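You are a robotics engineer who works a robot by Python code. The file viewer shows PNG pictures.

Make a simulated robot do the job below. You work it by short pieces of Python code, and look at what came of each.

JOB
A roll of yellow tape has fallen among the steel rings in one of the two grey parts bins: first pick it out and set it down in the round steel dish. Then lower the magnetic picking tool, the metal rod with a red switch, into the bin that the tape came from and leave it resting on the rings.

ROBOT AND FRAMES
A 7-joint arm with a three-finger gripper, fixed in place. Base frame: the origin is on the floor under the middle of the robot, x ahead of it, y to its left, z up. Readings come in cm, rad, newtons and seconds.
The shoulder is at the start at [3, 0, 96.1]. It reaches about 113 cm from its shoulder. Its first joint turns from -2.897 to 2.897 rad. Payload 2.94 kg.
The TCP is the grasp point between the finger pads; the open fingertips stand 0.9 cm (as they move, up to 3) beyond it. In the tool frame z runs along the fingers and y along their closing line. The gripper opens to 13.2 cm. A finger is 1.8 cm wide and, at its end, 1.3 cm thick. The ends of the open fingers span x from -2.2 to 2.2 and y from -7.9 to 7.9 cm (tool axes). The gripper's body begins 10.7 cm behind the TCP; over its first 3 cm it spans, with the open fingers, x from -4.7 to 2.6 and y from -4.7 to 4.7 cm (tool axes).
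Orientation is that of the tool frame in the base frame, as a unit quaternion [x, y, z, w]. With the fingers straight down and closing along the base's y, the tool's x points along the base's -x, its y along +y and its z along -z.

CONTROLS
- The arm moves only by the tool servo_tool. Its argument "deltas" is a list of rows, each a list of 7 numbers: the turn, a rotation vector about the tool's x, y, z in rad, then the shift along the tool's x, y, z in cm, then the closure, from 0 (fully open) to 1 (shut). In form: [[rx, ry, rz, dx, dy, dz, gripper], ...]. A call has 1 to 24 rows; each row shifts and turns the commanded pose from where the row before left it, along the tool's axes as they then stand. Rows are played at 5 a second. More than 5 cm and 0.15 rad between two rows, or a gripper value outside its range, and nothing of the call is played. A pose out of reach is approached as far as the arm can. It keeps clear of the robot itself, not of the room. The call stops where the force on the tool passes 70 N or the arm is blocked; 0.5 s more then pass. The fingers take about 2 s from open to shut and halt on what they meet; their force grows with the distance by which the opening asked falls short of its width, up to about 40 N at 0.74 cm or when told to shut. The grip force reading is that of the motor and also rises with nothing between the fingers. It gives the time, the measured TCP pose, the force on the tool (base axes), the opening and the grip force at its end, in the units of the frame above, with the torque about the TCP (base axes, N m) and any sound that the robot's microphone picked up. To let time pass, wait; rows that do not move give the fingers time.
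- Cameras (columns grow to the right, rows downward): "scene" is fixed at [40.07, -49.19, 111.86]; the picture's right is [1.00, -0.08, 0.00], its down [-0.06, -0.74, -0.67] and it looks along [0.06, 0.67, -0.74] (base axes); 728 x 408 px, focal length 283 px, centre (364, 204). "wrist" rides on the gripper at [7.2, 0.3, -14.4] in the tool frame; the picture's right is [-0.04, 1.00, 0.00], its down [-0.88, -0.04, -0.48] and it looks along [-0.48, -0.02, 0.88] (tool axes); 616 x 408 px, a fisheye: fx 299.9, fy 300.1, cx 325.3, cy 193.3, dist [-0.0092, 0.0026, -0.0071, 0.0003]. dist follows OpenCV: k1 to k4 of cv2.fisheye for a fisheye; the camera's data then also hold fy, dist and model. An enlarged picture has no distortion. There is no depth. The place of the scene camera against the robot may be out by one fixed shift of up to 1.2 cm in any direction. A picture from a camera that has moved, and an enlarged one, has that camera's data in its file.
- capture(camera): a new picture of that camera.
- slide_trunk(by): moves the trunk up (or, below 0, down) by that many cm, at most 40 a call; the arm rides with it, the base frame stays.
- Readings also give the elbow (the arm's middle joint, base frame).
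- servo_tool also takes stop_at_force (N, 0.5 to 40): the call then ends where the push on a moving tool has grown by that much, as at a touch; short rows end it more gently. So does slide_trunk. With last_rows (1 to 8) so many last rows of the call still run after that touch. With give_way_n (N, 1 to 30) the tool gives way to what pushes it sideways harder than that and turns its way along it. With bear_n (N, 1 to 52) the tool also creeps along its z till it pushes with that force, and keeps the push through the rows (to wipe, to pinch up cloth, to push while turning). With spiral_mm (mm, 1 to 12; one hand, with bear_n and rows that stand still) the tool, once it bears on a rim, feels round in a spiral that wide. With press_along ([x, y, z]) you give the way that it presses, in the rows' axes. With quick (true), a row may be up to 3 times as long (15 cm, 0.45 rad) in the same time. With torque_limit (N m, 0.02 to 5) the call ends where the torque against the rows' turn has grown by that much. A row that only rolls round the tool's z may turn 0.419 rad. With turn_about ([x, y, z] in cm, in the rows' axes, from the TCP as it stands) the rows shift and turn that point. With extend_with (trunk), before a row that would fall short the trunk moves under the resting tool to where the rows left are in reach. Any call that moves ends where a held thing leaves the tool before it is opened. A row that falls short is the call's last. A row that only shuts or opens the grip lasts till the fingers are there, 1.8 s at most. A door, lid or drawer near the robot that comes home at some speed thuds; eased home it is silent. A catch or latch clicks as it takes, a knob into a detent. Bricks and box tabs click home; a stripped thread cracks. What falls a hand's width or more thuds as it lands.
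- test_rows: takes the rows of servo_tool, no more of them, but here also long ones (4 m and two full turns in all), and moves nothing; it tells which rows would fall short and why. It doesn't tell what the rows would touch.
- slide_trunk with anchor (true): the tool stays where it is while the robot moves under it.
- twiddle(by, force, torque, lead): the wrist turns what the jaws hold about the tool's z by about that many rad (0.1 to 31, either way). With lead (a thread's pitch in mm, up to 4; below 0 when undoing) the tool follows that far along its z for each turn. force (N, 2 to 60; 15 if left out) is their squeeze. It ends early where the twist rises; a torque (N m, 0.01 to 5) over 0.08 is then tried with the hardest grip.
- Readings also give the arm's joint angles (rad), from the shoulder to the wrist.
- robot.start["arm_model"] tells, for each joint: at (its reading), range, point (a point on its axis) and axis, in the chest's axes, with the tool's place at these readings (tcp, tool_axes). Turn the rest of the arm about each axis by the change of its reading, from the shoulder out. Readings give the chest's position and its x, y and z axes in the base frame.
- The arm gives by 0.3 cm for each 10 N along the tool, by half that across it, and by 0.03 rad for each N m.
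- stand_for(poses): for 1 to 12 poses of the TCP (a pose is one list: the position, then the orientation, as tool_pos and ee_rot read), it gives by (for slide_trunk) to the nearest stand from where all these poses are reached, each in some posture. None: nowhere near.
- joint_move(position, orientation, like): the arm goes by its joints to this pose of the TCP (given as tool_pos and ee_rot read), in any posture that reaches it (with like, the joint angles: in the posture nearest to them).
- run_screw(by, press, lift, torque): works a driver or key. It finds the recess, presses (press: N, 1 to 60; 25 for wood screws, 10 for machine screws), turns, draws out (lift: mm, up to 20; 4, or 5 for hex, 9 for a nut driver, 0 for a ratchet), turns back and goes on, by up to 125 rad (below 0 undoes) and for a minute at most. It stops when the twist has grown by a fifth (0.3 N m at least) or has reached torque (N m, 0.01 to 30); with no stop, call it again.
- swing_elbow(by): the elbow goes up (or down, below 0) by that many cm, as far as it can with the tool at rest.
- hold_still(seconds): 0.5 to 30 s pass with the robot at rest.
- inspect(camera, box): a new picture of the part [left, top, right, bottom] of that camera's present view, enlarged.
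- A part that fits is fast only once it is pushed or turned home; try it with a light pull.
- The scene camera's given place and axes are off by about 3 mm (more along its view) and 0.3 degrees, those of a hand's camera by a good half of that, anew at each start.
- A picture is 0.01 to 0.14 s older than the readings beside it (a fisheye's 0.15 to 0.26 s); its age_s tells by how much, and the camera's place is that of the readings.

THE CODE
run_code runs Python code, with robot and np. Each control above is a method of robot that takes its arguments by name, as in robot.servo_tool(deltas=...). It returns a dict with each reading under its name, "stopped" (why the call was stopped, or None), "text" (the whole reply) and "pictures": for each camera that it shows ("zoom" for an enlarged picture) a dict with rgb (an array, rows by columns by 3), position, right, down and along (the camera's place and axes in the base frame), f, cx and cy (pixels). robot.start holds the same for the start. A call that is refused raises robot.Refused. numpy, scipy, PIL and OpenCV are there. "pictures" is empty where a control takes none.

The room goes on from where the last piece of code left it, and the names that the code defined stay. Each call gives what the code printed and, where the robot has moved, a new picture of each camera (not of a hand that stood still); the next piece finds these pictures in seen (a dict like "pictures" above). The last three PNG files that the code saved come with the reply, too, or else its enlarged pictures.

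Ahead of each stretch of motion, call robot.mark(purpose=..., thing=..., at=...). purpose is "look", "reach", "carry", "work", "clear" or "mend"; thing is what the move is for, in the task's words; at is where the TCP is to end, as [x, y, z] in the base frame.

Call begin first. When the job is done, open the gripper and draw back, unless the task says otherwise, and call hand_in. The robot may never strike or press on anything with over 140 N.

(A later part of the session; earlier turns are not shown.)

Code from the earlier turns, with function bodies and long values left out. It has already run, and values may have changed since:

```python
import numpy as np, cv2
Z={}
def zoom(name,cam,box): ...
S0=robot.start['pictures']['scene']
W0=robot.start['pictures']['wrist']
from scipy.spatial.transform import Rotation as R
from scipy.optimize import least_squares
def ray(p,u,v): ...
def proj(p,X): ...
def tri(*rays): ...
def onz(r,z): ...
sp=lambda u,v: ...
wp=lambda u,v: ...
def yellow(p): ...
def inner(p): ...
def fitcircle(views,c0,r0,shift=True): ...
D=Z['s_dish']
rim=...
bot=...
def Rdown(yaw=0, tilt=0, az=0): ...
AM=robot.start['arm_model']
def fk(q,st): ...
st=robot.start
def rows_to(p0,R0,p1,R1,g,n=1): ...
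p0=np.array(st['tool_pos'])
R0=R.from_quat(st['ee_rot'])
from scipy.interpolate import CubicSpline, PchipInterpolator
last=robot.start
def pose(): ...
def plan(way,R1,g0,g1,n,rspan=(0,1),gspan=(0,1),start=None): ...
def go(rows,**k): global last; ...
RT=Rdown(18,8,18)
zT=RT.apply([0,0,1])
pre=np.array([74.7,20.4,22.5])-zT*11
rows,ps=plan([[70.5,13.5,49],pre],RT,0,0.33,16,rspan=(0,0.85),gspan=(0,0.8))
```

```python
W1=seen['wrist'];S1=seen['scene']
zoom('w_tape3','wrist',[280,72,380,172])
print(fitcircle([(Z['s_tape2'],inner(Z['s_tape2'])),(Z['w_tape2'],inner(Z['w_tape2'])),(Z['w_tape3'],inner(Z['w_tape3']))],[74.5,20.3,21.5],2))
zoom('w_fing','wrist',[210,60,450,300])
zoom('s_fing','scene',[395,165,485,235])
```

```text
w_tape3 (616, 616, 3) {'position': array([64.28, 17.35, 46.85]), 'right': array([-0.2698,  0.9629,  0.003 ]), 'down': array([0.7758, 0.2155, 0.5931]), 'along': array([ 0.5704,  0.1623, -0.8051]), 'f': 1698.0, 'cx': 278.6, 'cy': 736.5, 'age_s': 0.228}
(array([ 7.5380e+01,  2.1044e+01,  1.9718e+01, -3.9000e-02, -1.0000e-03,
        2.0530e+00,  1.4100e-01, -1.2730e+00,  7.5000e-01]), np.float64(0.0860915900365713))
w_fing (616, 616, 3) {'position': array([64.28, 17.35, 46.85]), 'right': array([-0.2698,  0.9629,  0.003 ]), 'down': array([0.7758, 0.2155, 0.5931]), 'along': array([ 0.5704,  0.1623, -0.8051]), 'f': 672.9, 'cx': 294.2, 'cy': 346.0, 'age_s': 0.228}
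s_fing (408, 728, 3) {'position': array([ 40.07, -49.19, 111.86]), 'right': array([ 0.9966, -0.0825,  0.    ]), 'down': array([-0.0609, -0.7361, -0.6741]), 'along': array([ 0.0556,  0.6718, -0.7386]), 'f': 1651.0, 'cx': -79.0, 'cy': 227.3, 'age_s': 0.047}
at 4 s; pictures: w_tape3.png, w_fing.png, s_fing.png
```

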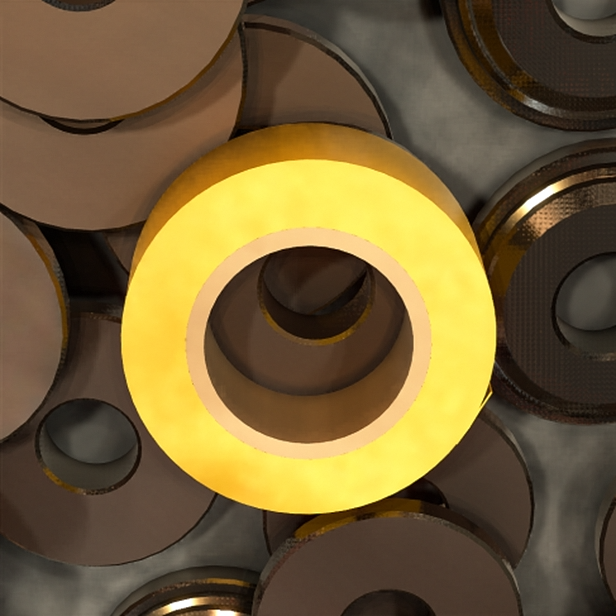

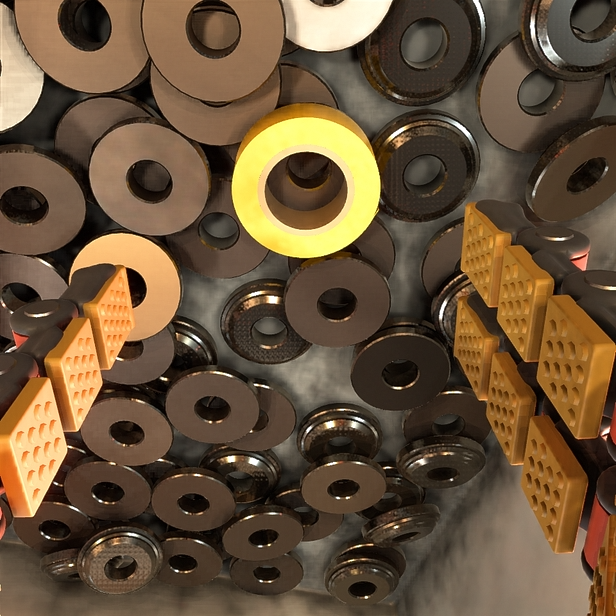

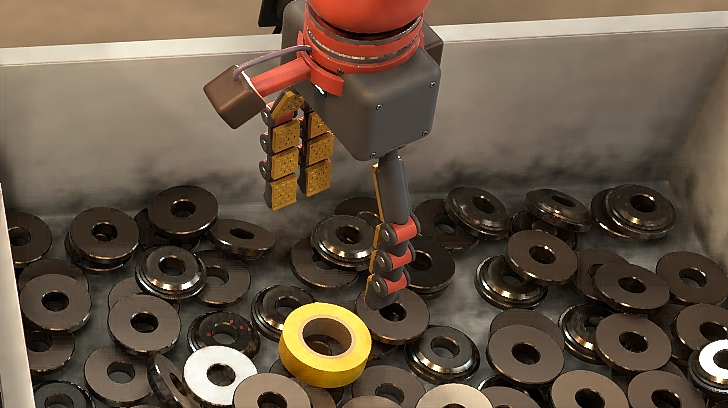

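```python
C3=Z['w_tape3'];F=Z['w_fing'];SF=Z['s_fing']
print(cv2.fitEllipse(inner(C3).astype(np.float32)))
print('tape ww',tri(ray(Z['w_tape2'],293,329),ray(C3,309,342)))
print('tape sw',tri(ray(Z['s_tape2'],371.6,189.3),ray(C3,309,342)))
A=Z['s_tape2'];B=Z['w_tape2']
obs=[
 [(A,371.6,189.3),(B,293,329),(C3,309,342)],
 [(A,260,325),(B,141,161),(F,213,24)],
 [(A,507,134),(B,347,497),(F,338,303)],
 [(A,293,127),(B,434,268),(F,425,173)],
 [(A,502,302),(B,136,446),(F,218,229)],
 [(A,473,372),(B,47,395),(F,149,176)],
 [(S0,1155/2.5,626/2.5),(W0,1111/3,424/3),(W1,58,162)],
 [(S0,1096/2.5,381/2.5),(W0,1666/3,488/3),(W1,558,323)],
 [(S0,1612/2.5,952/2.5),(W0,651/3,799/3)],
 [(S0,1003/2.5,1013/2.5),(W0,500/3,95/3)],
 [(S0,926/2.5,436/2.5),(W0,1628/3,97/3)],
 [(Z['s_rod'],357,250),(Z['w_shelf'],190,319)],
 [(Z['s_rod'],345,194),(Z['w_shelf'],288,293)],
]
for o in obs:
    if len(o)==3: print(tri(*[ray(*x) for x in o[1:]]),tri(ray(*o[0]),ray(*o[2])),tri(ray(*o[0]),ray(*o[1])))
pT,RTm=pose()
def totool(X): return RTm.inv().apply(np.array(X)-pT).round(2)
for n,s,w in [('f1 tip near',(272,211),(467,203)),('f1 tip far',(296,202),(461,262)),('f2 tip near',(307,197),(459,298)),('f2 tip far',(330,188),(454,345))]:
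    X,e=tri(ray(SF,*s),ray(F,*w)); print(n,totool(X),e)
```

```text
((308.5106506347656, 342.87066650390625), (231.93502807617188, 244.9030303955078), 81.70764923095703)
tape ww (array([75.3 , 21.04, 19.66]), [0.09, 0.09])
tape sw (array([74.72, 20.9 , 20.85]), [0.18, 0.18])
(array([75.3 , 21.04, 19.66]), [0.09, 0.09]) (array([74.72, 20.9 , 20.85]), [0.18, 0.18]) (array([74.52, 20.27, 21.5 ]), [0.24, 0.24])
(array([70.18, 15.9 , 19.19]), [0.02, 0.02]) (array([69.8 , 15.98, 20.21]), [0.15, 0.15]) (array([69.65, 15.4 , 20.9 ]), [0.25, 0.25])
(array([81.12, 24.32, 18.35]), [0.21, 0.21]) (array([80.65, 24.23, 19.22]), [0.12, 0.12]) (array([80.19, 23.26, 20.31]), [0.14, 0.14])
(array([74.59, 26.89, 15.63]), [0.09, 0.09]) (array([73.77, 26.27, 17.79]), [0.18, 0.18]) (array([73.56, 25.51, 18.58]), [0.28, 0.28])
(array([79.58, 17.82, 16.81]), [0.11, 0.11]) (array([78.94, 17.84, 18.04]), [0.11, 0.11]) (array([78.56, 16.94, 19.18]), [0.21, 0.21])
(array([77.38, 14.33, 17.94]), [0.01, 0.01]) (array([76.81, 14.43, 18.93]), [0.1, 0.1]) (array([76.66, 13.84, 19.66]), [0.25, 0.25])
(array([77.14, -0.47, 32.18]), [0.16, 0.16]) (array([76.86, -0.14, 32.38]), [0.22, 0.22]) (array([76.54, -0.61, 32.94]), [0.17, 0.17])
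(array([79.46, 44.18, 37.98]), [0.24, 0.24]) (array([79.61, 45.07, 37.8 ]), [0.06, 0.06]) (array([78.25, 41.35, 40.69]), [0.25, 0.25])
f1 tip near [2.44 4.26 1.3 ] [0.15, 0.15]
f1 tip far [0.82 4.19 1.3 ] [0.03, 0.03]
f2 tip near [-0.07  4.18  1.23] [0.09, 0.09]
f2 tip far [-1.73  4.23  1.44] [0.05, 0.05]
at 4 s; pictures: none, as the robot has not moved
```

```python
def ontool_y(p,u,v,y):
    o,d=ray(p,u,v); o=RTm.inv().apply(o-pT); d=RTm.inv().apply(d); return (o+d*(y-o[1])/d[1]).round(2)
for w in [(467,203),(461,262),(459,298),(454,345)]: print(ontool_y(F,*w,4.44))
for w in [(125,266),(133,328)]: print(ontool_y(F,*w,-4.44))
zoom('w_a','wrist',[150,0,350,200]); zoom('w_b','wrist',[330,0,530,200]); zoom('w_c','wrist',[20,120,110,210])
```

```text
[2.02 4.44 2.2 ]
[0.37 4.44 2.33]
[-0.64  4.44  2.23]
[-2.18  4.44  2.37]
[ 0.78 -4.44  1.96]
[-0.91 -4.44  1.69]
w_a (616, 616, 3) {'position': array([64.28, 17.35, 46.85]), 'right': array([-0.2698,  0.9629,  0.003 ]), 'down': array([0.7758, 0.2155, 0.5931]), 'along': array([ 0.5704,  0.1623, -0.8051]), 'f': 672.3, 'cx': 547.0, 'cy': 598.7, 'age_s': 0.228}
w_b (616, 616, 3) {'position': array([64.28, 17.35, 46.85]), 'right': array([-0.2698,  0.9629,  0.003 ]), 'down': array([0.7758, 0.2155, 0.5931]), 'along': array([ 0.5704,  0.1623, -0.8051]), 'f': 616.3, 'cx': -9.8, 'cy': 594.8, 'age_s': 0.228}
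w_c (616, 616, 3) {'position': array([64.28, 17.35, 46.85]), 'right': array([-0.2698,  0.9629,  0.003 ]), 'down': array([0.7758, 0.2155, 0.5931]), 'along': array([ 0.5704,  0.1623, -0.8051]), 'f': 704.6, 'cx': 1236.6, 'cy': 423.8, 'age_s': 0.228}
at 4 s; pictures: w_a.png, w_b.png, w_c.png
```

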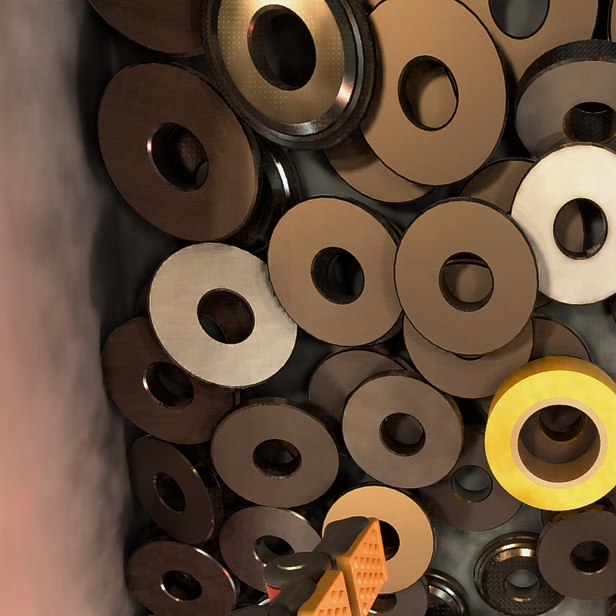

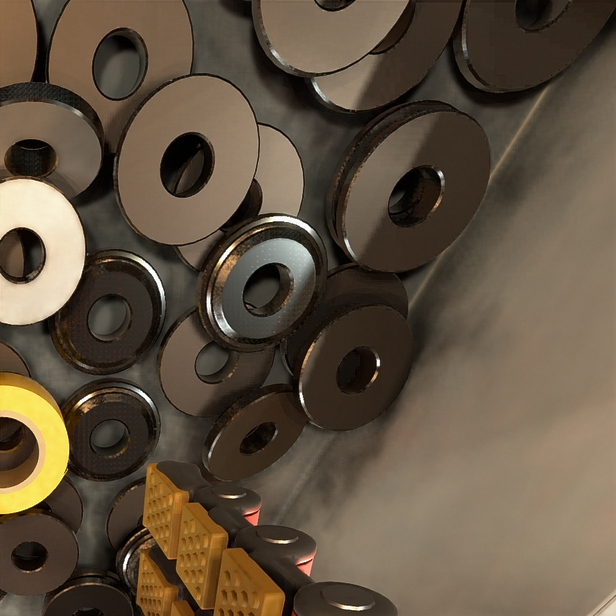

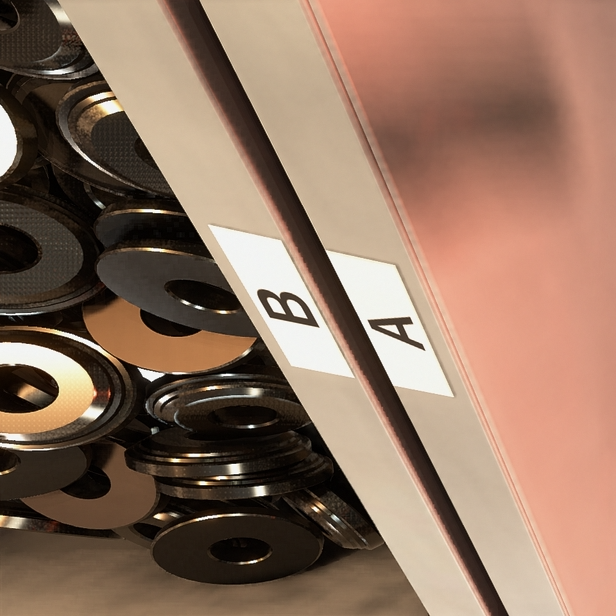

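```python
ST=Z['s_tape'];WT=Z['w_tape'];Wa=Z['w_a'];Wb=Z['w_b'];Wc=Z['w_c']
obs=[
 [(A,371.6,189.3),(B,293,329),(C3,308.5,342.9)],
 [(A,260,325),(B,141,161),(Wa,466,277.5)],
 [(A,507,134),(B,347,497),(F,338,303)],
 [(A,293,127),(B,434,268),(F,425,173)],
 [(A,502,302),(B,136,446),(F,218,229)],
 [(A,473,372),(B,47,395),(Wa,402.5,434)],
 [(A,153,267),(B,265,52),(Wa,580,228)],
 [(A,163,182),(B,398,92),(Wb,109.5,318)],
 [(ST,127,227),(WT,355,67),(Wb,187.5,164)],
 [(ST,147,189),(WT,450,127),(Wb,267,289)],
 [(ST,100,162),(WT,557,163),(Wb,416,196)],
 [(ST,238,328),(WT,51,263),(Wa,337,274)],
 [(A,614,211),(F,268,325)],
 [(ST,538,252),(F,120,565)],
 [(ST,369,337),(W0,1128/3,423/3),(Wc,394,331)],
 [(ST,375,358),(W0,1096/3,424/3),(Wc,288,307)],
 [(S0,1612/2.5,952/2.5),(W0,651/3,799/3)],
 [(S0,1003/2.5,1013/2.5),(Z['w_shelf2'],230,353)],
 [(S0,926/2.5,436/2.5),(Z['w_shelf'],187,533)],
 [(Z['s_rod'],357,250),(Z['w_shelf'],190,319)],
 [(Z['s_rod'],345,194),(Z['w_shelf'],288,293)],
 [(Z['s_rod'],369,315),(Z['w_shelf'],92,353)],
 [(Z['s_rod'],405,102),(Z['w_shelf'],399,428)],
 [(SF,272,211),(F,467,203)],[(SF,296,202),(F,461,262)],[(SF,307,197),(F,459,298)],[(SF,330,188),(F,454,345)],
]
camkeys=[]
def key(p):
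    k=tuple(np.round(p['position'],1))
    if k not in camkeys: camkeys.append(k)
    return camkeys.index(k)
key(S0)
def bundle(obs,extra=None):
    data=[[(key(p),)+ray(p,u,v)+(np.array([p['right'],p['down'],p['along']]).T,) for p,u,v in o] for o in obs]
    nc=len(camkeys); X0=np.array([tri(*[(d[1],d[2]) for d in o])[0] for o in data])
    def corr(x,k,o,d,M):
        if k==0: return o+x[0:3],R.from_rotvec(x[3:6]).apply(d)
        b=12+6*(k-1)
        return o+M@x[6:9]+x[b:b+3],R.from_rotvec(M@x[9:12]+x[b+3:b+6]).apply(d)
    npar=12+6*(nc-1)
    def res(x):
        X=x[npar:].reshape(-1,3); out=[]
        for Xi,o in zip(X,data):
            for k,oo,d,M in o:
                oo,d=corr(x,k,oo,d,M); v=Xi-oo; out+=list(np.cross(v/np.linalg.norm(v),d)/0.001)
        pr=np.r_[x[0:3]/0.7,x[3:6]/0.004,x[6:9]/0.15,x[9:12]/0.0025]
        for k in range(1,nc):
            b=12+6*(k-1); pr=np.r_[pr,x[b:b+3]/0.1,x[b+3:b+6]/0.002]
        return np.r_[out,pr,extra(X) if extra else []]
    s=least_squares(res,np.r_[np.zeros(npar),X0.ravel()],loss='soft_l1',f_scale=2,x_scale='jac')
    return s,s.x[npar:].reshape(-1,3),corr
s,X,corr=bundle(obs,lambda X:(RTm.inv().apply(X[23:27]-pT)[:,1]-4.44)/0.15)
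np.set_printoptions(suppress=True,precision=3,linewidth=150)
print(s.cost,s.x[:24]); print(X); print([totool(x) for x in X[23:27]])
```

```text
249.58833359512602 [ 0.346  0.018  0.175 -0.004 -0.001  0.002  0.027 -0.034 -0.013  0.     0.001  0.002 -0.003  0.021  0.012  0.001 -0.     0.003 -0.007 -0.011 -0.016
  0.001  0.001 -0.005]
[[ 75.08   20.995  20.273]
 [ 69.989  15.977  19.707]
 [ 81.026  24.359  18.671]
 [ 74.223  26.576  16.858]
 [ 79.298  17.846  17.383]
 [ 77.247  14.439  18.434]
 [ 67.465  19.696  18.288]
 [ 68.982  24.454  16.856]
 [ 62.864  25.067  17.778]
 [ 66.018  30.671  17.04 ]
 [ 61.493  33.964  18.416]
 [ 71.391  11.106  18.544]
 [ 84.301  21.566  17.126]
 [102.379  16.462  20.562]
 [ 76.955   0.777  32.352]
 [ 76.933  -1.35   32.284]
 [109.75  -40.355  32.2  ]
 [ 49.985 -40.401  31.836]
 [ 50.355  40.035  31.753]
 [ 40.934  18.997  50.885]
 [ 40.346  24.339  51.565]
 [ 41.556  13.906  49.238]
 [ 45.935  41.423  46.992]
 [ 69.96   23.537  31.035]
 [ 71.528  24.039  31.13 ]
 [ 72.474  24.349  31.334]
 [ 74.004  24.868  31.308]]
[array([2.07, 4.44, 2.12]), array([0.43, 4.43, 2.26]), array([-0.59,  4.43,  2.19]), array([-2.18,  4.44,  2.44])]
at 4 s; pictures: none, as the robot has not moved
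```

```python
def showres(s,obs):
    i=0
    for j,o in enumerate(obs):
        print(j,[round(float(np.linalg.norm(s.fun[i+3*k:i+3*k+3])),1) for k in range(len(o))]); i+=3*len(o)
    print(s.fun[i:].round(1))
showres(s,obs)
print(camkeys)
for p in [W0,W1]:
    M=np.array([p['right'],p['down'],p['along']]).T; print((M.T@M).round(4))
print(totool(W1['position']), [RTm.inv().apply(W1[k]).round(4) for k in ['right','down','along']])
print(R0.inv().apply(W0['position']-p0),[R0.inv().apply(W0[k]).round(4) for k in ['right','down','along']])
t,Rm,pts=fk(last['joint angles'],last); print(t,R.from_matrix(Rm).as_quat())
```

```text
0 [0.5, 0.5, 0.3]
1 [0.9, 1.2, 0.6]
2 [0.7, 2.0, 0.8]
3 [0.5, 0.6, 0.2]
4 [0.8, 0.4, 0.2]
5 [0.4, 0.2, 0.2]
6 [0.3, 0.5, 0.3]
7 [0.2, 0.6, 0.3]
8 [0.8, 1.6, 0.3]
9 [0.3, 0.3, 0.2]
10 [2.3, 74.9, 0.9]
11 [2.7, 1.3, 0.3]
12 [1.6, 0.4]
13 [0.0, 0.0]
14 [1.8, 1.6, 0.3]
15 [0.2, 0.6, 0.2]
16 [0.0, 0.0]
17 [0.9, 0.7]
18 [1.2, 0.7]
19 [1.2, 0.6]
20 [0.7, 0.4]
21 [0.3, 0.2]
22 [0.8, 0.4]
23 [0.3, 0.0]
24 [1.3, 0.2]
25 [0.3, 0.0]
26 [1.8, 0.3]
[ 0.5  0.   0.2 -1.  -0.3  0.5  0.2 -0.2 -0.1  0.   0.3  1.  -0.   0.2  0.1  0.3 -0.2  1.3 -0.1 -0.1 -0.2  0.3  0.3 -2.4 -0.  -0.1 -0.1  0. ]
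[(np.float64(40.1), np.float64(-49.2), np.float64(111.9)), (np.float64(57.5), np.float64(-8.8), np.float64(89.8)), (np.float64(64.3), np.float64(17.4), np.float64(46.8))]
[[ 1. -0.  0.]
 [-0.  1. -0.]
 [ 0. -0.  1.]]
[[ 1. -0. -0.]
 [-0.  1. -0.]
 [-0. -0.  1.]]
[  7.15   0.3  -14.54] [array([-0.043,  0.999,  0.001]), array([-0.878, -0.037, -0.477]), array([-0.477, -0.022,  0.879])]
[  7.2    0.32 -14.27] [array([-0.044,  0.999,  0.001]), array([-0.879, -0.038, -0.475]), array([-0.474, -0.021,  0.88 ])]
[72.925 19.779 34.081] [-0.157  0.985  0.01   0.071]
at 4 s; pictures: none, as the robot has not moved
```

```python
obs[10]=[(ST,100,162),(Wb,416,196)]
s,X,corr=bundle(obs,lambda X:(RTm.inv().apply(X[23:27]-pT)[:,1]-4.44)/0.15)
print(s.cost,s.x[:24]); print(X); print([totool(x) for x in X[23:27]])
xs=s.x.copy()
def cray(p,u,v):
    o,d=ray(p,u,v); M=np.array([p['right'],p['down'],p['along']]).T
    k=tuple(np.round(p['position'],1))
    if k in camkeys and 12+6*(camkeys.index(k)-1)<len(xs)-3*len(obs): return corr(xs,camkeys.index(k),o,d,M)
    return o+M@xs[6:9],R.from_rotvec(M@xs[9:12]).apply(d)
c=X[0]
for q in [(121,345),(496,335),(308,159),(308,514)]:
    P=onz(cray(C3,*q),c[2]); print(P,np.linalg.norm(P-c).round(2))
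# height: near side wall bottom edge at (308,122)
Ptop=onz(cray(C3,308,159),c[2]); o,d=cray(C3,308,122); t=((Ptop-o)[:2]@d[:2])/(d[:2]@d[:2]); print('bottom',o+t*d)
print('tape in tool',totool(c))
```

```text
23.670075452756482 [ 0.321  0.016  0.199 -0.004 -0.002  0.002  0.017 -0.033 -0.015 -0.     0.001  0.002  0.006  0.024  0.014  0.001 -0.     0.002 -0.014 -0.021 -0.018
  0.001  0.    -0.003]
[[ 75.095  21.019  20.263]
 [ 69.999  15.989  19.735]
 [ 81.061  24.408  18.625]
 [ 74.24   26.615  16.818]
 [ 79.327  17.878  17.364]
 [ 77.271  14.464  18.43 ]
 [ 67.471  19.699  18.332]
 [ 68.981  24.458  16.892]
 [ 62.865  25.045  17.857]
 [ 66.006  30.641  17.127]
 [ 61.38   34.344  17.732]
 [ 71.413  11.123  18.561]
 [ 84.327  21.611  17.107]
 [102.431  16.535  20.553]
 [ 76.986   0.8    32.355]
 [ 76.967  -1.326  32.285]
 [109.748 -40.341  32.23 ]
 [ 49.992 -40.4    31.772]
 [ 50.363  40.298  31.509]
 [ 40.91   19.109  50.779]
 [ 40.316  24.481  51.448]
 [ 41.539  13.993  49.142]
 [ 45.915  41.711  46.794]
 [ 69.945  23.532  31.061]
 [ 71.511  24.036  31.156]
 [ 72.456  24.349  31.36 ]
 [ 73.984  24.871  31.334]]
[array([2.08, 4.44, 2.1 ]), array([0.44, 4.43, 2.23]), array([-0.57,  4.43,  2.16]), array([-2.17,  4.45,  2.41])]
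[75.96 18.03 20.26] 3.11
[74.15 23.98 20.26] 3.11
[72.19 20.18 20.26] 3.02
[78.2  21.9  20.26] 3.23
bottom [72.178 20.213 18.356]
tape in tool [-0.51  0.47 13.36]
at 4 s; pictures: none, as the robot has not moved
```

```python
gp=np.array([74.9,20.95,21.5])
rows,ps=plan([gp-zT*4.5,gp],RT,0.33,0.35,8)
print(robot.test_rows(deltas=rows)['text'])
robot.mark(purpose='reach',thing='roll of yellow tape',at=[float(x) for x in gp])
go(rows)
zoom('w_g','wrist',[210,90,450,330]); zoom('s_g','scene',[403,200,463,241])
```

```text
max step 1.8 0.0
every row is in reach
clock: 7.2
tool_pos: [74.87, 20.93, 21.57]
ee_rot: [-0.156, 0.985, 0.011, 0.07]
ft_force: [-0.4, 0.2, 0.3]
moment: [0.02, 0.03, -0.04]
gripper_width: 8.64
grip_force: 0.1
joint angles: [-0.283, 1.874, 0.099, 0.443, 0.005, 0.578, -0.037]
elbow: [41.5, 11.33, 77.13]
joints allow a turn about the tool's z of: [2.967, -2.967]
trunk travel left (down, up): [-2.5, 51.5]
chest position: [0.64, 0.18, 96.09]
chest axes: [[1.0, 0.0, -0.0064], [0.0, 1.0, -0.0026], [0.0064, 0.0026, 1.0]]
w_g (616, 616, 3) {'position': array([65.99, 18.41, 34.88]), 'right': array([-0.268,  0.964,  0.004]), 'down': array([0.775, 0.213, 0.595]), 'along': array([ 0.573,  0.162, -0.804]), 'f': 670.0, 'cx': 294.0, 'cy': 260.1, 'age_s': 0.22}
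s_g (408, 728, 3) {'position': array([ 40.07, -49.19, 111.86]), 'right': array([ 0.997, -0.083,  0.   ]), 'down': array([-0.061, -0.736, -0.674]), 'along': array([ 0.056,  0.672, -0.739]), 'f': 2818.7, 'cx': -322.6, 'cy': 39.8, 'age_s': 0.039}
at 7 s; pictures: scene, wrist, w_g.png, s_g.png
```

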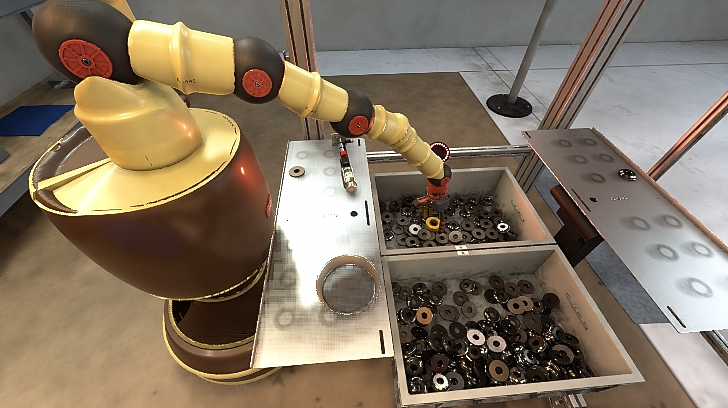

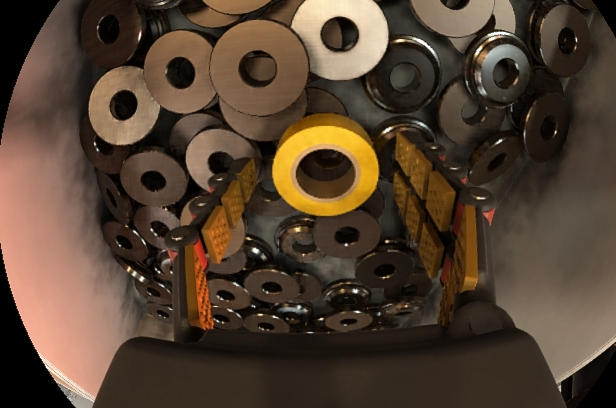

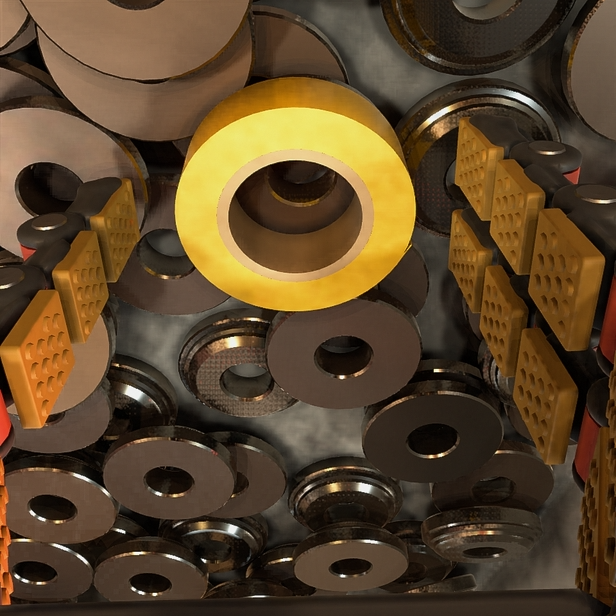

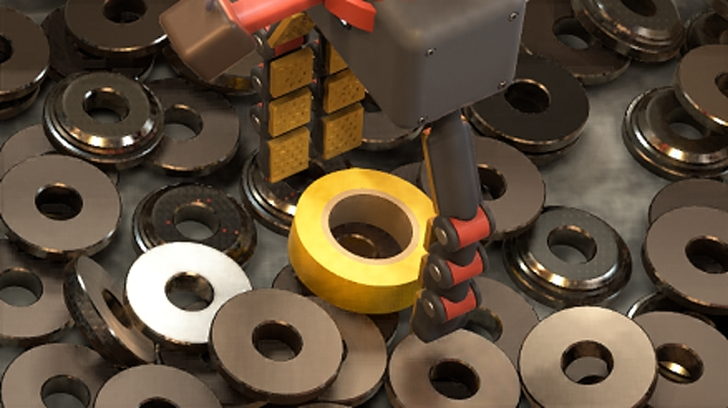

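```python
pT,RTm=pose(); G=Z['w_g']
e=cv2.fitEllipse(inner(G).astype(np.float32)); print(e)
P,er=tri(cray(G,*e[0]),cray(C3,308.5,342.9),cray(A,371.6,189.3)); print(P,er,totool(P))
P,er=tri(cray(G,*e[0]),cray(C3,308.5,342.9)); print(P,er,totool(P))
a=cray(G,175,215)[1];b=cray(G,415,210)[1]; ang=np.arccos(a@b); dist=3.11/np.sin(ang/2); o,d=cray(G,*e[0]); print(totool(o+d*dist))
for w in [(461,118),(456,178),(454,212),(449,262)]: print(ontool_y(G,*w,4.32))
```

```text
((294.47802734375, 214.04978942871094), (134.87930297851562, 156.06211853027344), 91.38836669921875)
[75.08 21.04 20.14] [0.06, 0.07, 0.02] [-0.03  0.04  1.45]
[75.43 21.14 19.45] [0.01, 0.01] [-0.29  0.03  2.18]
[-0.04  0.05  1.61]
[2.17 4.32 2.16]
[0.53 4.32 2.2 ]
[-0.43  4.32  2.14]
[-2.05  4.32  2.27]
at 7 s; pictures: none, as the robot has not moved
```

```python
robot.mark(purpose='reach',thing='roll of yellow tape',at=[74.95,20.95,21.05])
go([[0,0,0,0,0,0.25,0.40],[0,0,0,0,0,0.25,0.47],[0,0,0,0,0,0,0.58]])
zoom('w_g','wrist',[210,90,450,330]); zoom('s_g','scene',[403,200,463,241])
```

```text
clock: 8.9
tool_pos: [75.14, 21.08, 21.1]
ee_rot: [-0.156, 0.985, 0.011, 0.068]
ft_force: [-1.0, 0.3, 3.4]
moment: [-0.04, 0.02, 0.01]
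gripper_width: 6.05
grip_force: 22.3
joint angles: [-0.281, 1.939, 0.051, 0.387, 0.012, 0.618, -0.042]
elbow: [40.9, 10.75, 75.43]
joints allow a turn about the tool's z of: [2.967, -2.967]
trunk travel left (down, up): [-2.5, 51.5]
chest position: [0.62, 0.18, 96.09]
chest axes: [[1.0, 0.0, -0.0062], [0.0, 1.0, -0.0025], [0.0062, 0.0025, 1.0]]
w_g (616, 616, 3) {'position': array([66.41, 18.43, 34.39]), 'right': array([-0.267,  0.964,  0.007]), 'down': array([0.778, 0.211, 0.592]), 'along': array([ 0.569,  0.164, -0.806]), 'f': 670.0, 'cx': 294.0, 'cy': 260.1, 'age_s': 0.215}
s_g (408, 728, 3) {'position': array([ 40.07, -49.19, 111.86]), 'right': array([ 0.997, -0.083,  0.   ]), 'down': array([-0.061, -0.736, -0.674]), 'along': array([ 0.056,  0.672, -0.739]), 'f': 2818.7, 'cx': -322.6, 'cy': 39.8, 'age_s': 0.034}
at 9 s; pictures: scene, wrist, w_g.png, s_g.png
```

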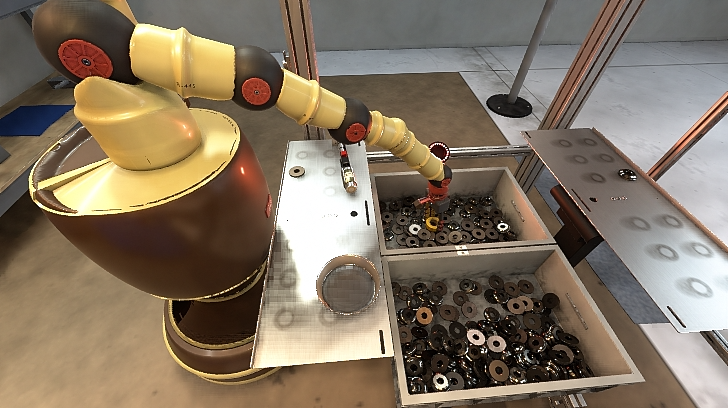

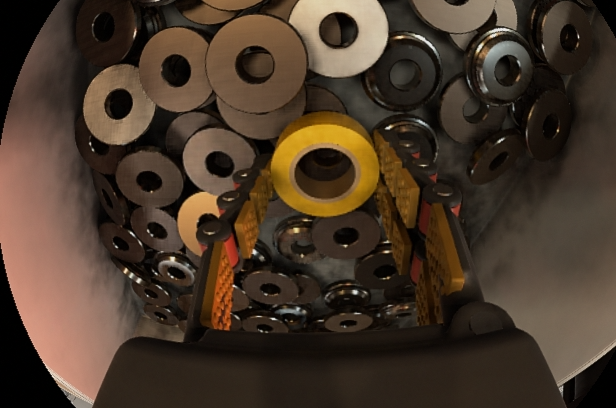

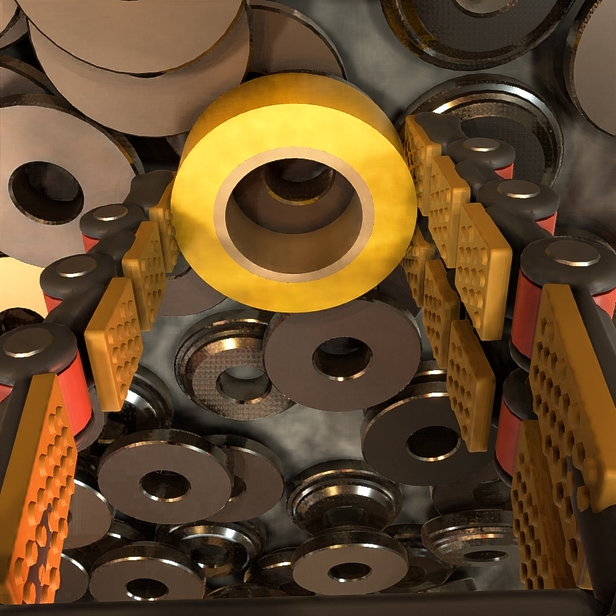

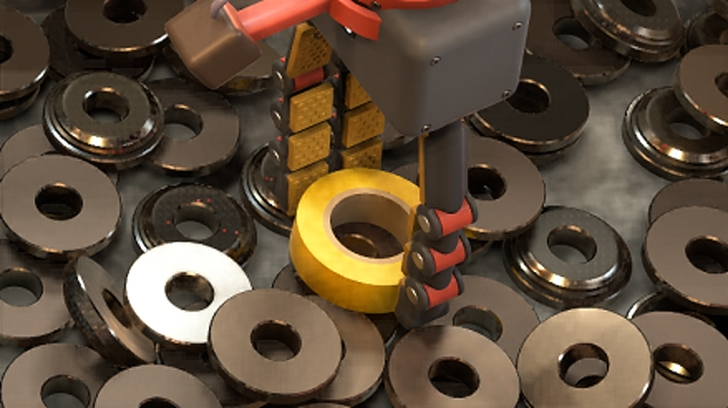

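```python
for nm,pts,z in [('rim',rim,50.0),('bot',bot,47.2)]:
    P=np.array([onz(cray(D,*q),z) for q in pts])
    s_=least_squares(lambda x:np.hypot(P[:,0]-x[0],P[:,1]-x[1])-x[2],[38,-15,7]);print(nm,s_.x,np.std(s_.fun))
over=np.array([38.9,-17.4,55.5])
rows,ps=plan([[73.6,20.4,31],[67,12,47],[55,-2.5,59],[43.5,-14,60.5],over],RT,0.58,0.58,24)
for p,_ in ps: print(p.round(1),end=' ')
tr=robot.test_rows(deltas=rows)['text']; print(tr)
if tr.startswith('every'):
    robot.mark(purpose='carry',thing='roll of yellow tape',at=[float(x) for x in over])
    go(rows)
```

```text
rim [ 39.352 -17.75    7.601] 0.05355057246287434
bot [ 39.352 -17.71    6.364] 0.07572582303488659
max step 3.83 0.0
[75.1 21.1 21.9] [74.9 21.  23.5] [74.6 20.9 25.7] [74.1 20.7 28.7] [73.3 20.2 32.3] [72.3 19.1 35.8] [71.  17.5 39. ] [69.7 15.6 42.1] [68.2 13.6 45. ] [66.6 11.4 47.7] [64.8  9.2 50.3] [63.   6.9 52.7] [61.   4.5 55. ] [58.9  2.  56.9] [56.6 -0.7 58.4] [54.1 -3.5 59.2] [51.5 -6.3 59.7] [48.9 -9.  60.1] [ 46.1 -11.7  60.4] [ 43.4 -14.1  60.5] [ 41.3 -15.7  59.1] [ 40.1 -16.6  57.4] [ 39.3 -17.1  56.2] [ 38.9 -17.4  55.5] every row is in reach
clock: 14.2
tool_pos: [38.46, -17.42, 55.39]
ee_rot: [-0.155, 0.985, 0.012, 0.068]
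ft_force: [-0.3, -0.2, -0.6]
moment: [0.02, -0.04, -0.02]
gripper_width: 6.05
grip_force: 22.5
joint angles: [0.531, 0.017, 1.269, 1.616, 0.637, 0.18, -1.468]
elbow: [22.89, -11.82, 121.23]
joints allow a turn about the tool's z of: [6.283, -1.92]
trunk travel left (down, up): [-2.5, 51.5]
chest position: [0.32, -0.17, 96.56]
chest axes: [[1.0, 0.0, -0.0031], [0.0, 1.0, 0.0006], [0.0031, -0.0006, 1.0]]
at 14 s; pictures: scene, wrist
```

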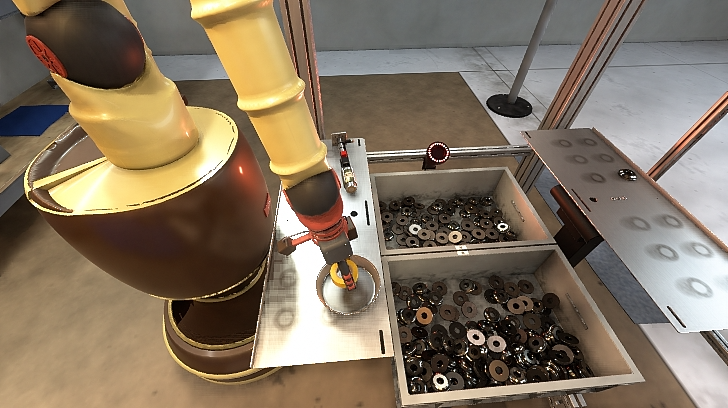

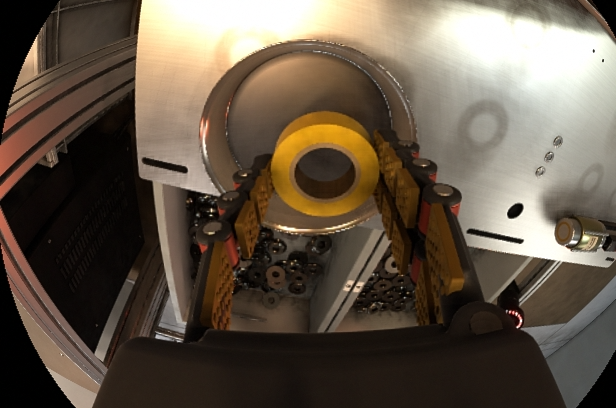

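```python
W2=seen['wrist']
zoom('w_dish','wrist',[190,20,430,260]); zoom('w_rodside','wrist',[496,170,616,290])
print('hole',tri(cray(S0,885/2.5,534/2.5),cray(W2,515.5,211)))
print('slot',tri(cray(S0,956/2.5,855/2.5),cray(W2,165,165),cray(Z['w_shelf2'],205,99)))
for q in [(200,135),(310,40),(416,130),(310,234)]: print(onz(cray(W2,*q),50.0))
```

```text
w_dish (616, 616, 3) {'position': array([ 29.68, -20.11,  68.68]), 'right': array([-0.266,  0.964,  0.008]), 'down': array([0.778, 0.21 , 0.593]), 'along': array([ 0.57 ,  0.164, -0.805]), 'f': 631.9, 'cx': 352.7, 'cy': 456.6, 'age_s': 0.217}
w_rodside (616, 616, 3) {'position': array([ 29.68, -20.11,  68.68]), 'right': array([-0.266,  0.964,  0.008]), 'down': array([0.778, 0.21 , 0.593]), 'along': array([ 0.57 ,  0.164, -0.805]), 'f': 639.8, 'cx': -412.1, 'cy': 175.3, 'age_s': 0.217}
hole (array([41.98,  5.93, 46.77]), [0.12, 0.12])
slot (array([ 45.84, -30.73,  46.89]), [0.15, 0.16, 0.07])
[ 40.15 -26.36  50.  ]
[ 32.04 -20.19  50.  ]
[ 35.9  -11.59  50.  ]
[ 47.4  -16.39  50.  ]
at 14 s; pictures: w_dish.png, w_rodside.png
```

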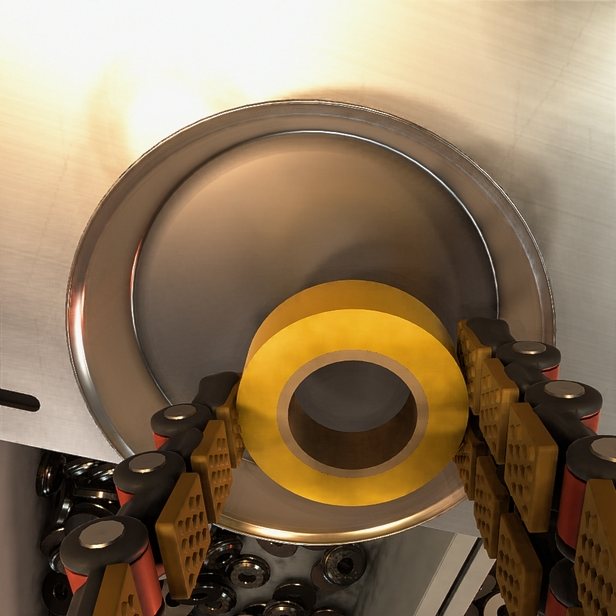

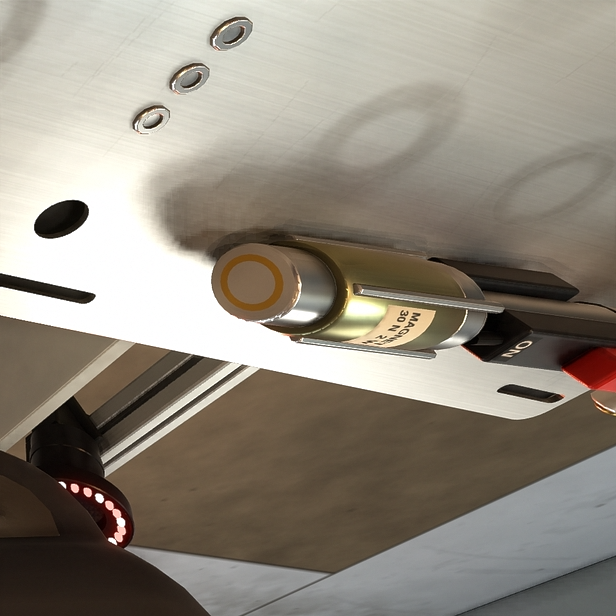

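```python
WD=Z['w_dish']
rimw=[(66,310),(80,235),(130,168),(210,118),(310,99),(410,116),(490,168),(540,245),(555,320),(330,545),(230,533),(100,420)]
botw=[(131,300),(150,222),(215,155),(310,131),(400,152),(465,205),(498,300),(150,385)]
for nm,pts,z in [('rim',rimw,50.0),('bot',botw,47.2)]:
    P=np.array([onz(cray(WD,*q),z) for q in pts])
    s_=least_squares(lambda x:np.hypot(P[:,0]-x[0],P[:,1]-x[1])-x[2],[38,-15,7]);print(nm,s_.x,np.std(s_.fun))
cd=s_.x[:2]
pT,RTm=pose()
off=RTm.apply([0,0,2.0])
tgt=np.array([0.5*(cd[0]+39.35)-off[0],0.5*(cd[1]-17.73)-off[1],49.6]); print(tgt)
mid=np.array([tgt[0],tgt[1],51.4])
rows=rows_to(pT,RTm,mid,RTm,0.58,8)+rows_to(mid,RTm,tgt,RTm,0.58,8)
robot.mark(purpose='carry',thing='roll of yellow tape',at=[float(tgt[0]),float(tgt[1]),50.2])
go(rows,stop_at_force=3)
```

```text
rim [ 39.792 -18.4     8.005] 0.0869005146372128
bot [ 39.777 -18.481   6.754] 0.0550119040706491
[ 39.303 -18.195  49.6  ]
clock: 16.6
tool_pos: [39.32, -18.49, 51.64]
ee_rot: [-0.157, 0.985, 0.013, 0.068]
ft_force: [-1.4, -0.2, 0.0]
moment: [-0.01, 0.06, 0.03]
gripper_width: 6.05
grip_force: 22.5
joint angles: [0.539, 0.086, 1.358, 1.468, 0.67, 0.173, -1.511]
elbow: [24.03, -12.76, 117.5]
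joints allow a turn about the tool's z of: [6.283, -1.745]
trunk travel left (down, up): [-3.0, 51.0]
chest position: [0.33, -0.17, 96.56]
chest axes: [[1.0, 0.0, -0.0032], [0.0, 1.0, 0.0007], [0.0032, -0.0007, 1.0]]
stopped in row 10: the force on the tool changed by as much as was asked; the commanded pose now lies on the row's line, as far along as the tool got
at 17 s; pictures: scene, wrist
```

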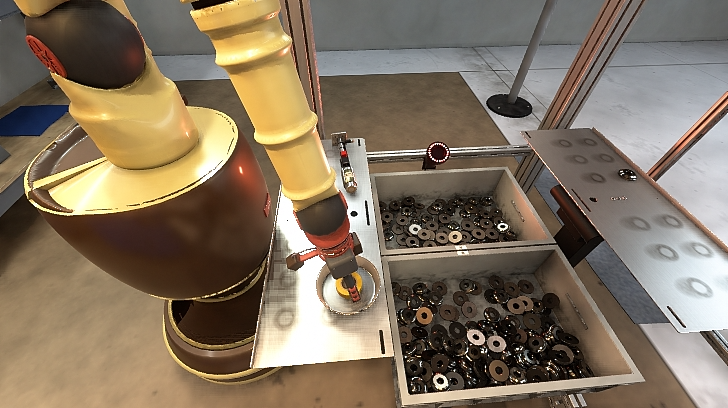

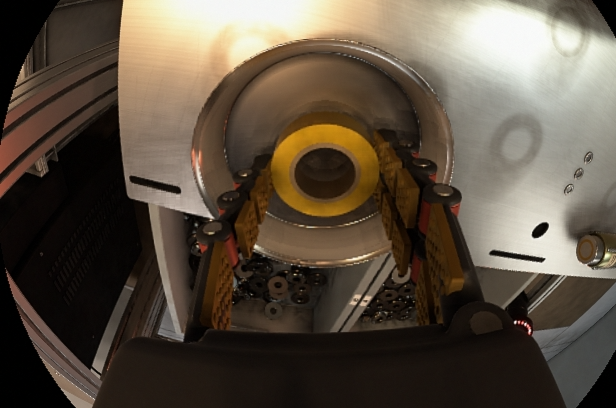

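```python
W3=seen['wrist']
zoom('w_dish2','wrist',[190,20,460,290]); zoom('s_dish2','scene',[310,255,390,320])
def fitflat(views,c0,r0):
    rs=[cray(p,*q) for p,pts in views for q in pts]
    def res(x): return [np.hypot(*((o+d*(x[2]-o[2])/d[2])[:2]-x[:2]))-x[3] for o,d in rs]
    s=least_squares(res,np.r_[c0,r0]); return s.x,np.std(s.fun)
print(fitflat([(D,rim),(WD,rimw)],[39,-18,50],7))
print(fitflat([(D,bot[:7]),(WD,botw)],[39,-18,48],7))
pT,RTm=pose()
G=Z['w_dish2']
```

```text
w_dish2 (616, 616, 3) {'position': array([ 30.66, -20.85,  64.83]), 'right': array([-0.268,  0.963,  0.011]), 'down': array([0.777, 0.209, 0.593]), 'along': array([ 0.569,  0.168, -0.805]), 'f': 553.1, 'cx': 308.7, 'cy': 405.7, 'age_s': 0.233}
s_dish2 (408, 728, 3) {'position': array([ 40.07, -49.19, 111.86]), 'right': array([ 0.997, -0.083,  0.   ]), 'down': array([-0.061, -0.736, -0.674]), 'along': array([ 0.056,  0.672, -0.739]), 'f': 1778.0, 'cx': 451.9, 'cy': -320.1, 'age_s': 0.019}
(array([ 39.273, -18.403,  51.166,   7.497]), np.float64(0.12263671228605529))
(array([ 39.279, -18.534,  48.378,   6.405]), np.float64(0.07010603057005468))
at 17 s; pictures: w_dish2.png, s_dish2.png
```

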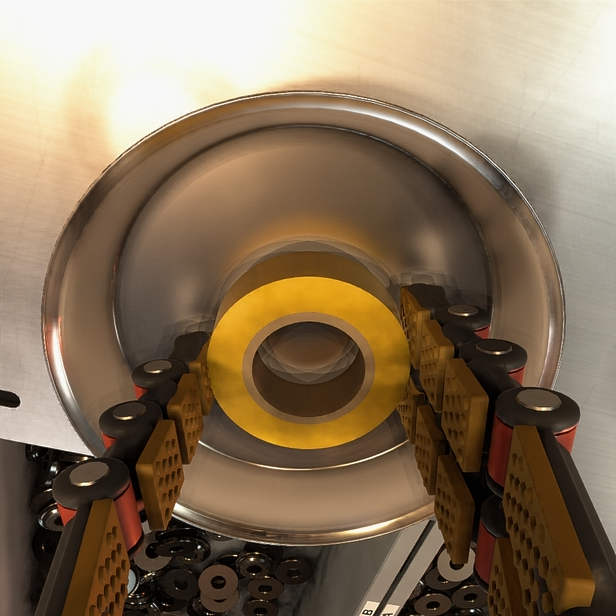

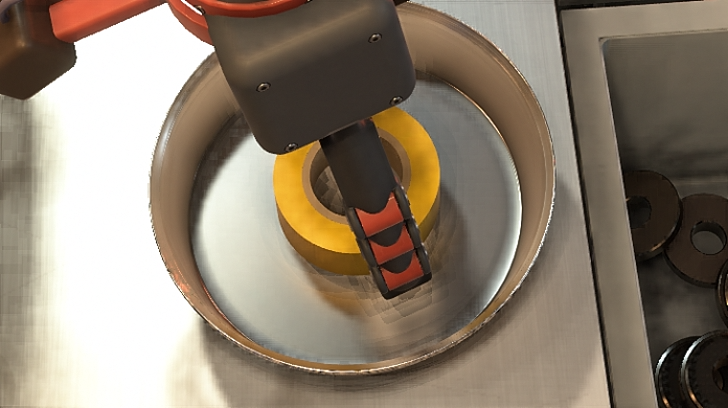

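```python
pT,RTm=pose()
up=pT+np.array([0,0,5.0])
robot.mark(purpose='clear',thing='roll of yellow tape',at=[float(x) for x in up])
go([[0,0,0,0,0,0,0.40]])
RR=Rdown(96.6,0,0)
preR=np.array([40.7,20.8,60.0])
pT,RTm=pose()
rows,ps=plan([pT+[0,0.2,5.0],[39.8,-7,62.5],[40.4,11,63],preR],RR,0.40,0.40,18,rspan=(0.1,0.97))
for p,_ in ps: print(p.round(1),end=' ')
tr=robot.test_rows(deltas=rows)['text']; print(tr)
if tr.startswith('every'):
    robot.mark(purpose='reach',thing='magnetic picking tool',at=[float(x) for x in preR])
    go(rows)
```

```text
clock: 18.1
tool_pos: [39.54, -18.39, 51.48]
ee_rot: [-0.157, 0.985, 0.013, 0.067]
ft_force: [0.3, -0.3, 0.3]
mean force: [-0.1, 0.0, 0.39]
moment: [0.02, 0.01, -0.01]
gripper_width: 7.97
grip_force: 0.0
joint angles: [0.536, 0.098, 1.351, 1.468, 0.667, 0.173, -1.504]
elbow: [24.3, -12.72, 117.62]
joints allow a turn about the tool's z of: [6.283, -1.745]
trunk travel left (down, up): [-3.0, 51.0]
chest position: [0.34, -0.18, 96.56]
chest axes: [[1.0, 0.0, -0.0033], [0.0, 1.0, 0.0007], [0.0033, -0.0007, 1.0]]
max step 3.11 0.105
[ 39.5 -18.4  52.2] [ 39.5 -18.4  53.8] [ 39.5 -18.2  56.1] [ 39.6 -16.7  58.7] [ 39.6 -14.1  60.4] [ 39.7 -11.2  61.6] [39.8 -8.2 62.4] [39.9 -5.1 62.6] [40.  -2.  62.7] [40.1  1.1 62.9] [40.2  4.2 62.9] [40.3  7.3 63. ] [40.4 10.4 63. ] [40.5 13.5 62.7] [40.6 16.5 61.8] [40.6 18.7 60.9] [40.7 20.1 60.3] [40.7 20.8 60. ] every row is in reach
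clock: 22.9
tool_pos: [40.76, 20.83, 59.77]
ee_rot: [0.744, -0.669, 0.003, 0.0]
ft_force: [0.8, -0.2, 0.0]
moment: [0.02, 0.03, 0.03]
gripper_width: 7.97
grip_force: 0.1
joint angles: [-0.508, 0.202, 0.923, 1.714, -0.016, 0.295, -1.155]
elbow: [26.06, 13.03, 125.1]
joints allow a turn about the tool's z of: [4.189, -1.745]
trunk travel left (down, up): [-3.0, 51.0]
chest position: [0.36, 0.25, 97.14]
chest axes: [[1.0, 0.0, -0.0035], [0.0, 1.0, -0.0026], [0.0035, 0.0026, 1.0]]
at 23 s; pictures: scene, wrist
```

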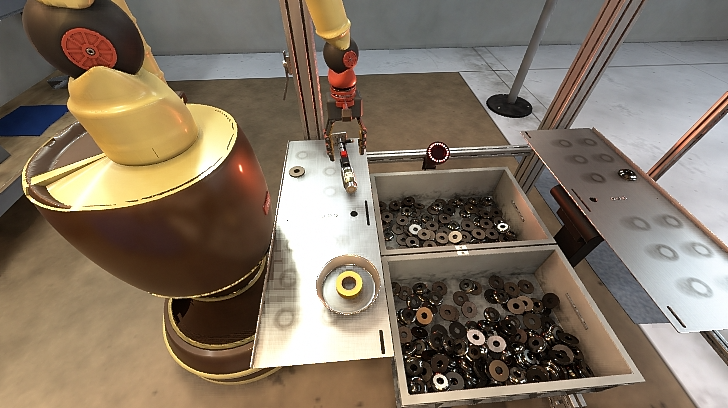

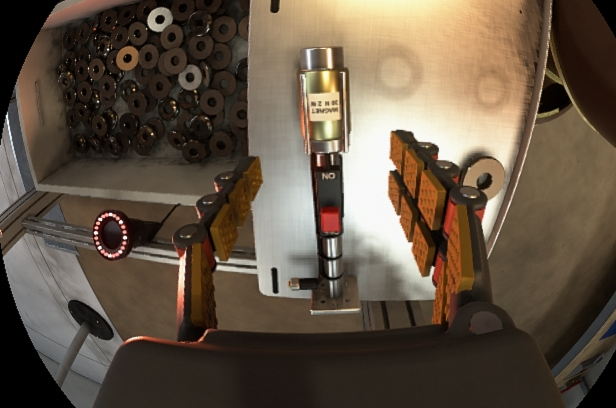

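```python
W4=seen['wrist'];S4=seen['scene']
zoom('w_r1','wrist',[245,35,405,195]); zoom('w_r2','wrist',[245,160,405,320]); zoom('s_bin','scene',[375,185,530,255])
```

```text
w_r1 (616, 616, 3) {'position': array([41.16, 13.77, 74.13]), 'right': array([-0.998, -0.062, -0.004]), 'down': array([-0.057,  0.879,  0.473]), 'along': array([-0.026,  0.472, -0.881]), 'f': 1013.1, 'cx': 309.0, 'cy': 609.5, 'age_s': 0.226}
w_r2 (616, 616, 3) {'position': array([41.16, 13.77, 74.13]), 'right': array([-0.998, -0.062, -0.004]), 'down': array([-0.057,  0.879,  0.473]), 'along': array([-0.026,  0.472, -0.881]), 'f': 1054.9, 'cx': 309.0, 'cy': 124.2, 'age_s': 0.226}
s_bin (408, 728, 3) {'position': array([ 40.07, -49.19, 111.86]), 'right': array([ 0.997, -0.083,  0.   ]), 'down': array([-0.061, -0.736, -0.674]), 'along': array([ 0.056,  0.672, -0.739]), 'f': 1330.4, 'cx': -51.7, 'cy': 128.9, 'age_s': 0.045}
at 23 s; pictures: w_r1.png, w_r2.png, s_bin.png
```

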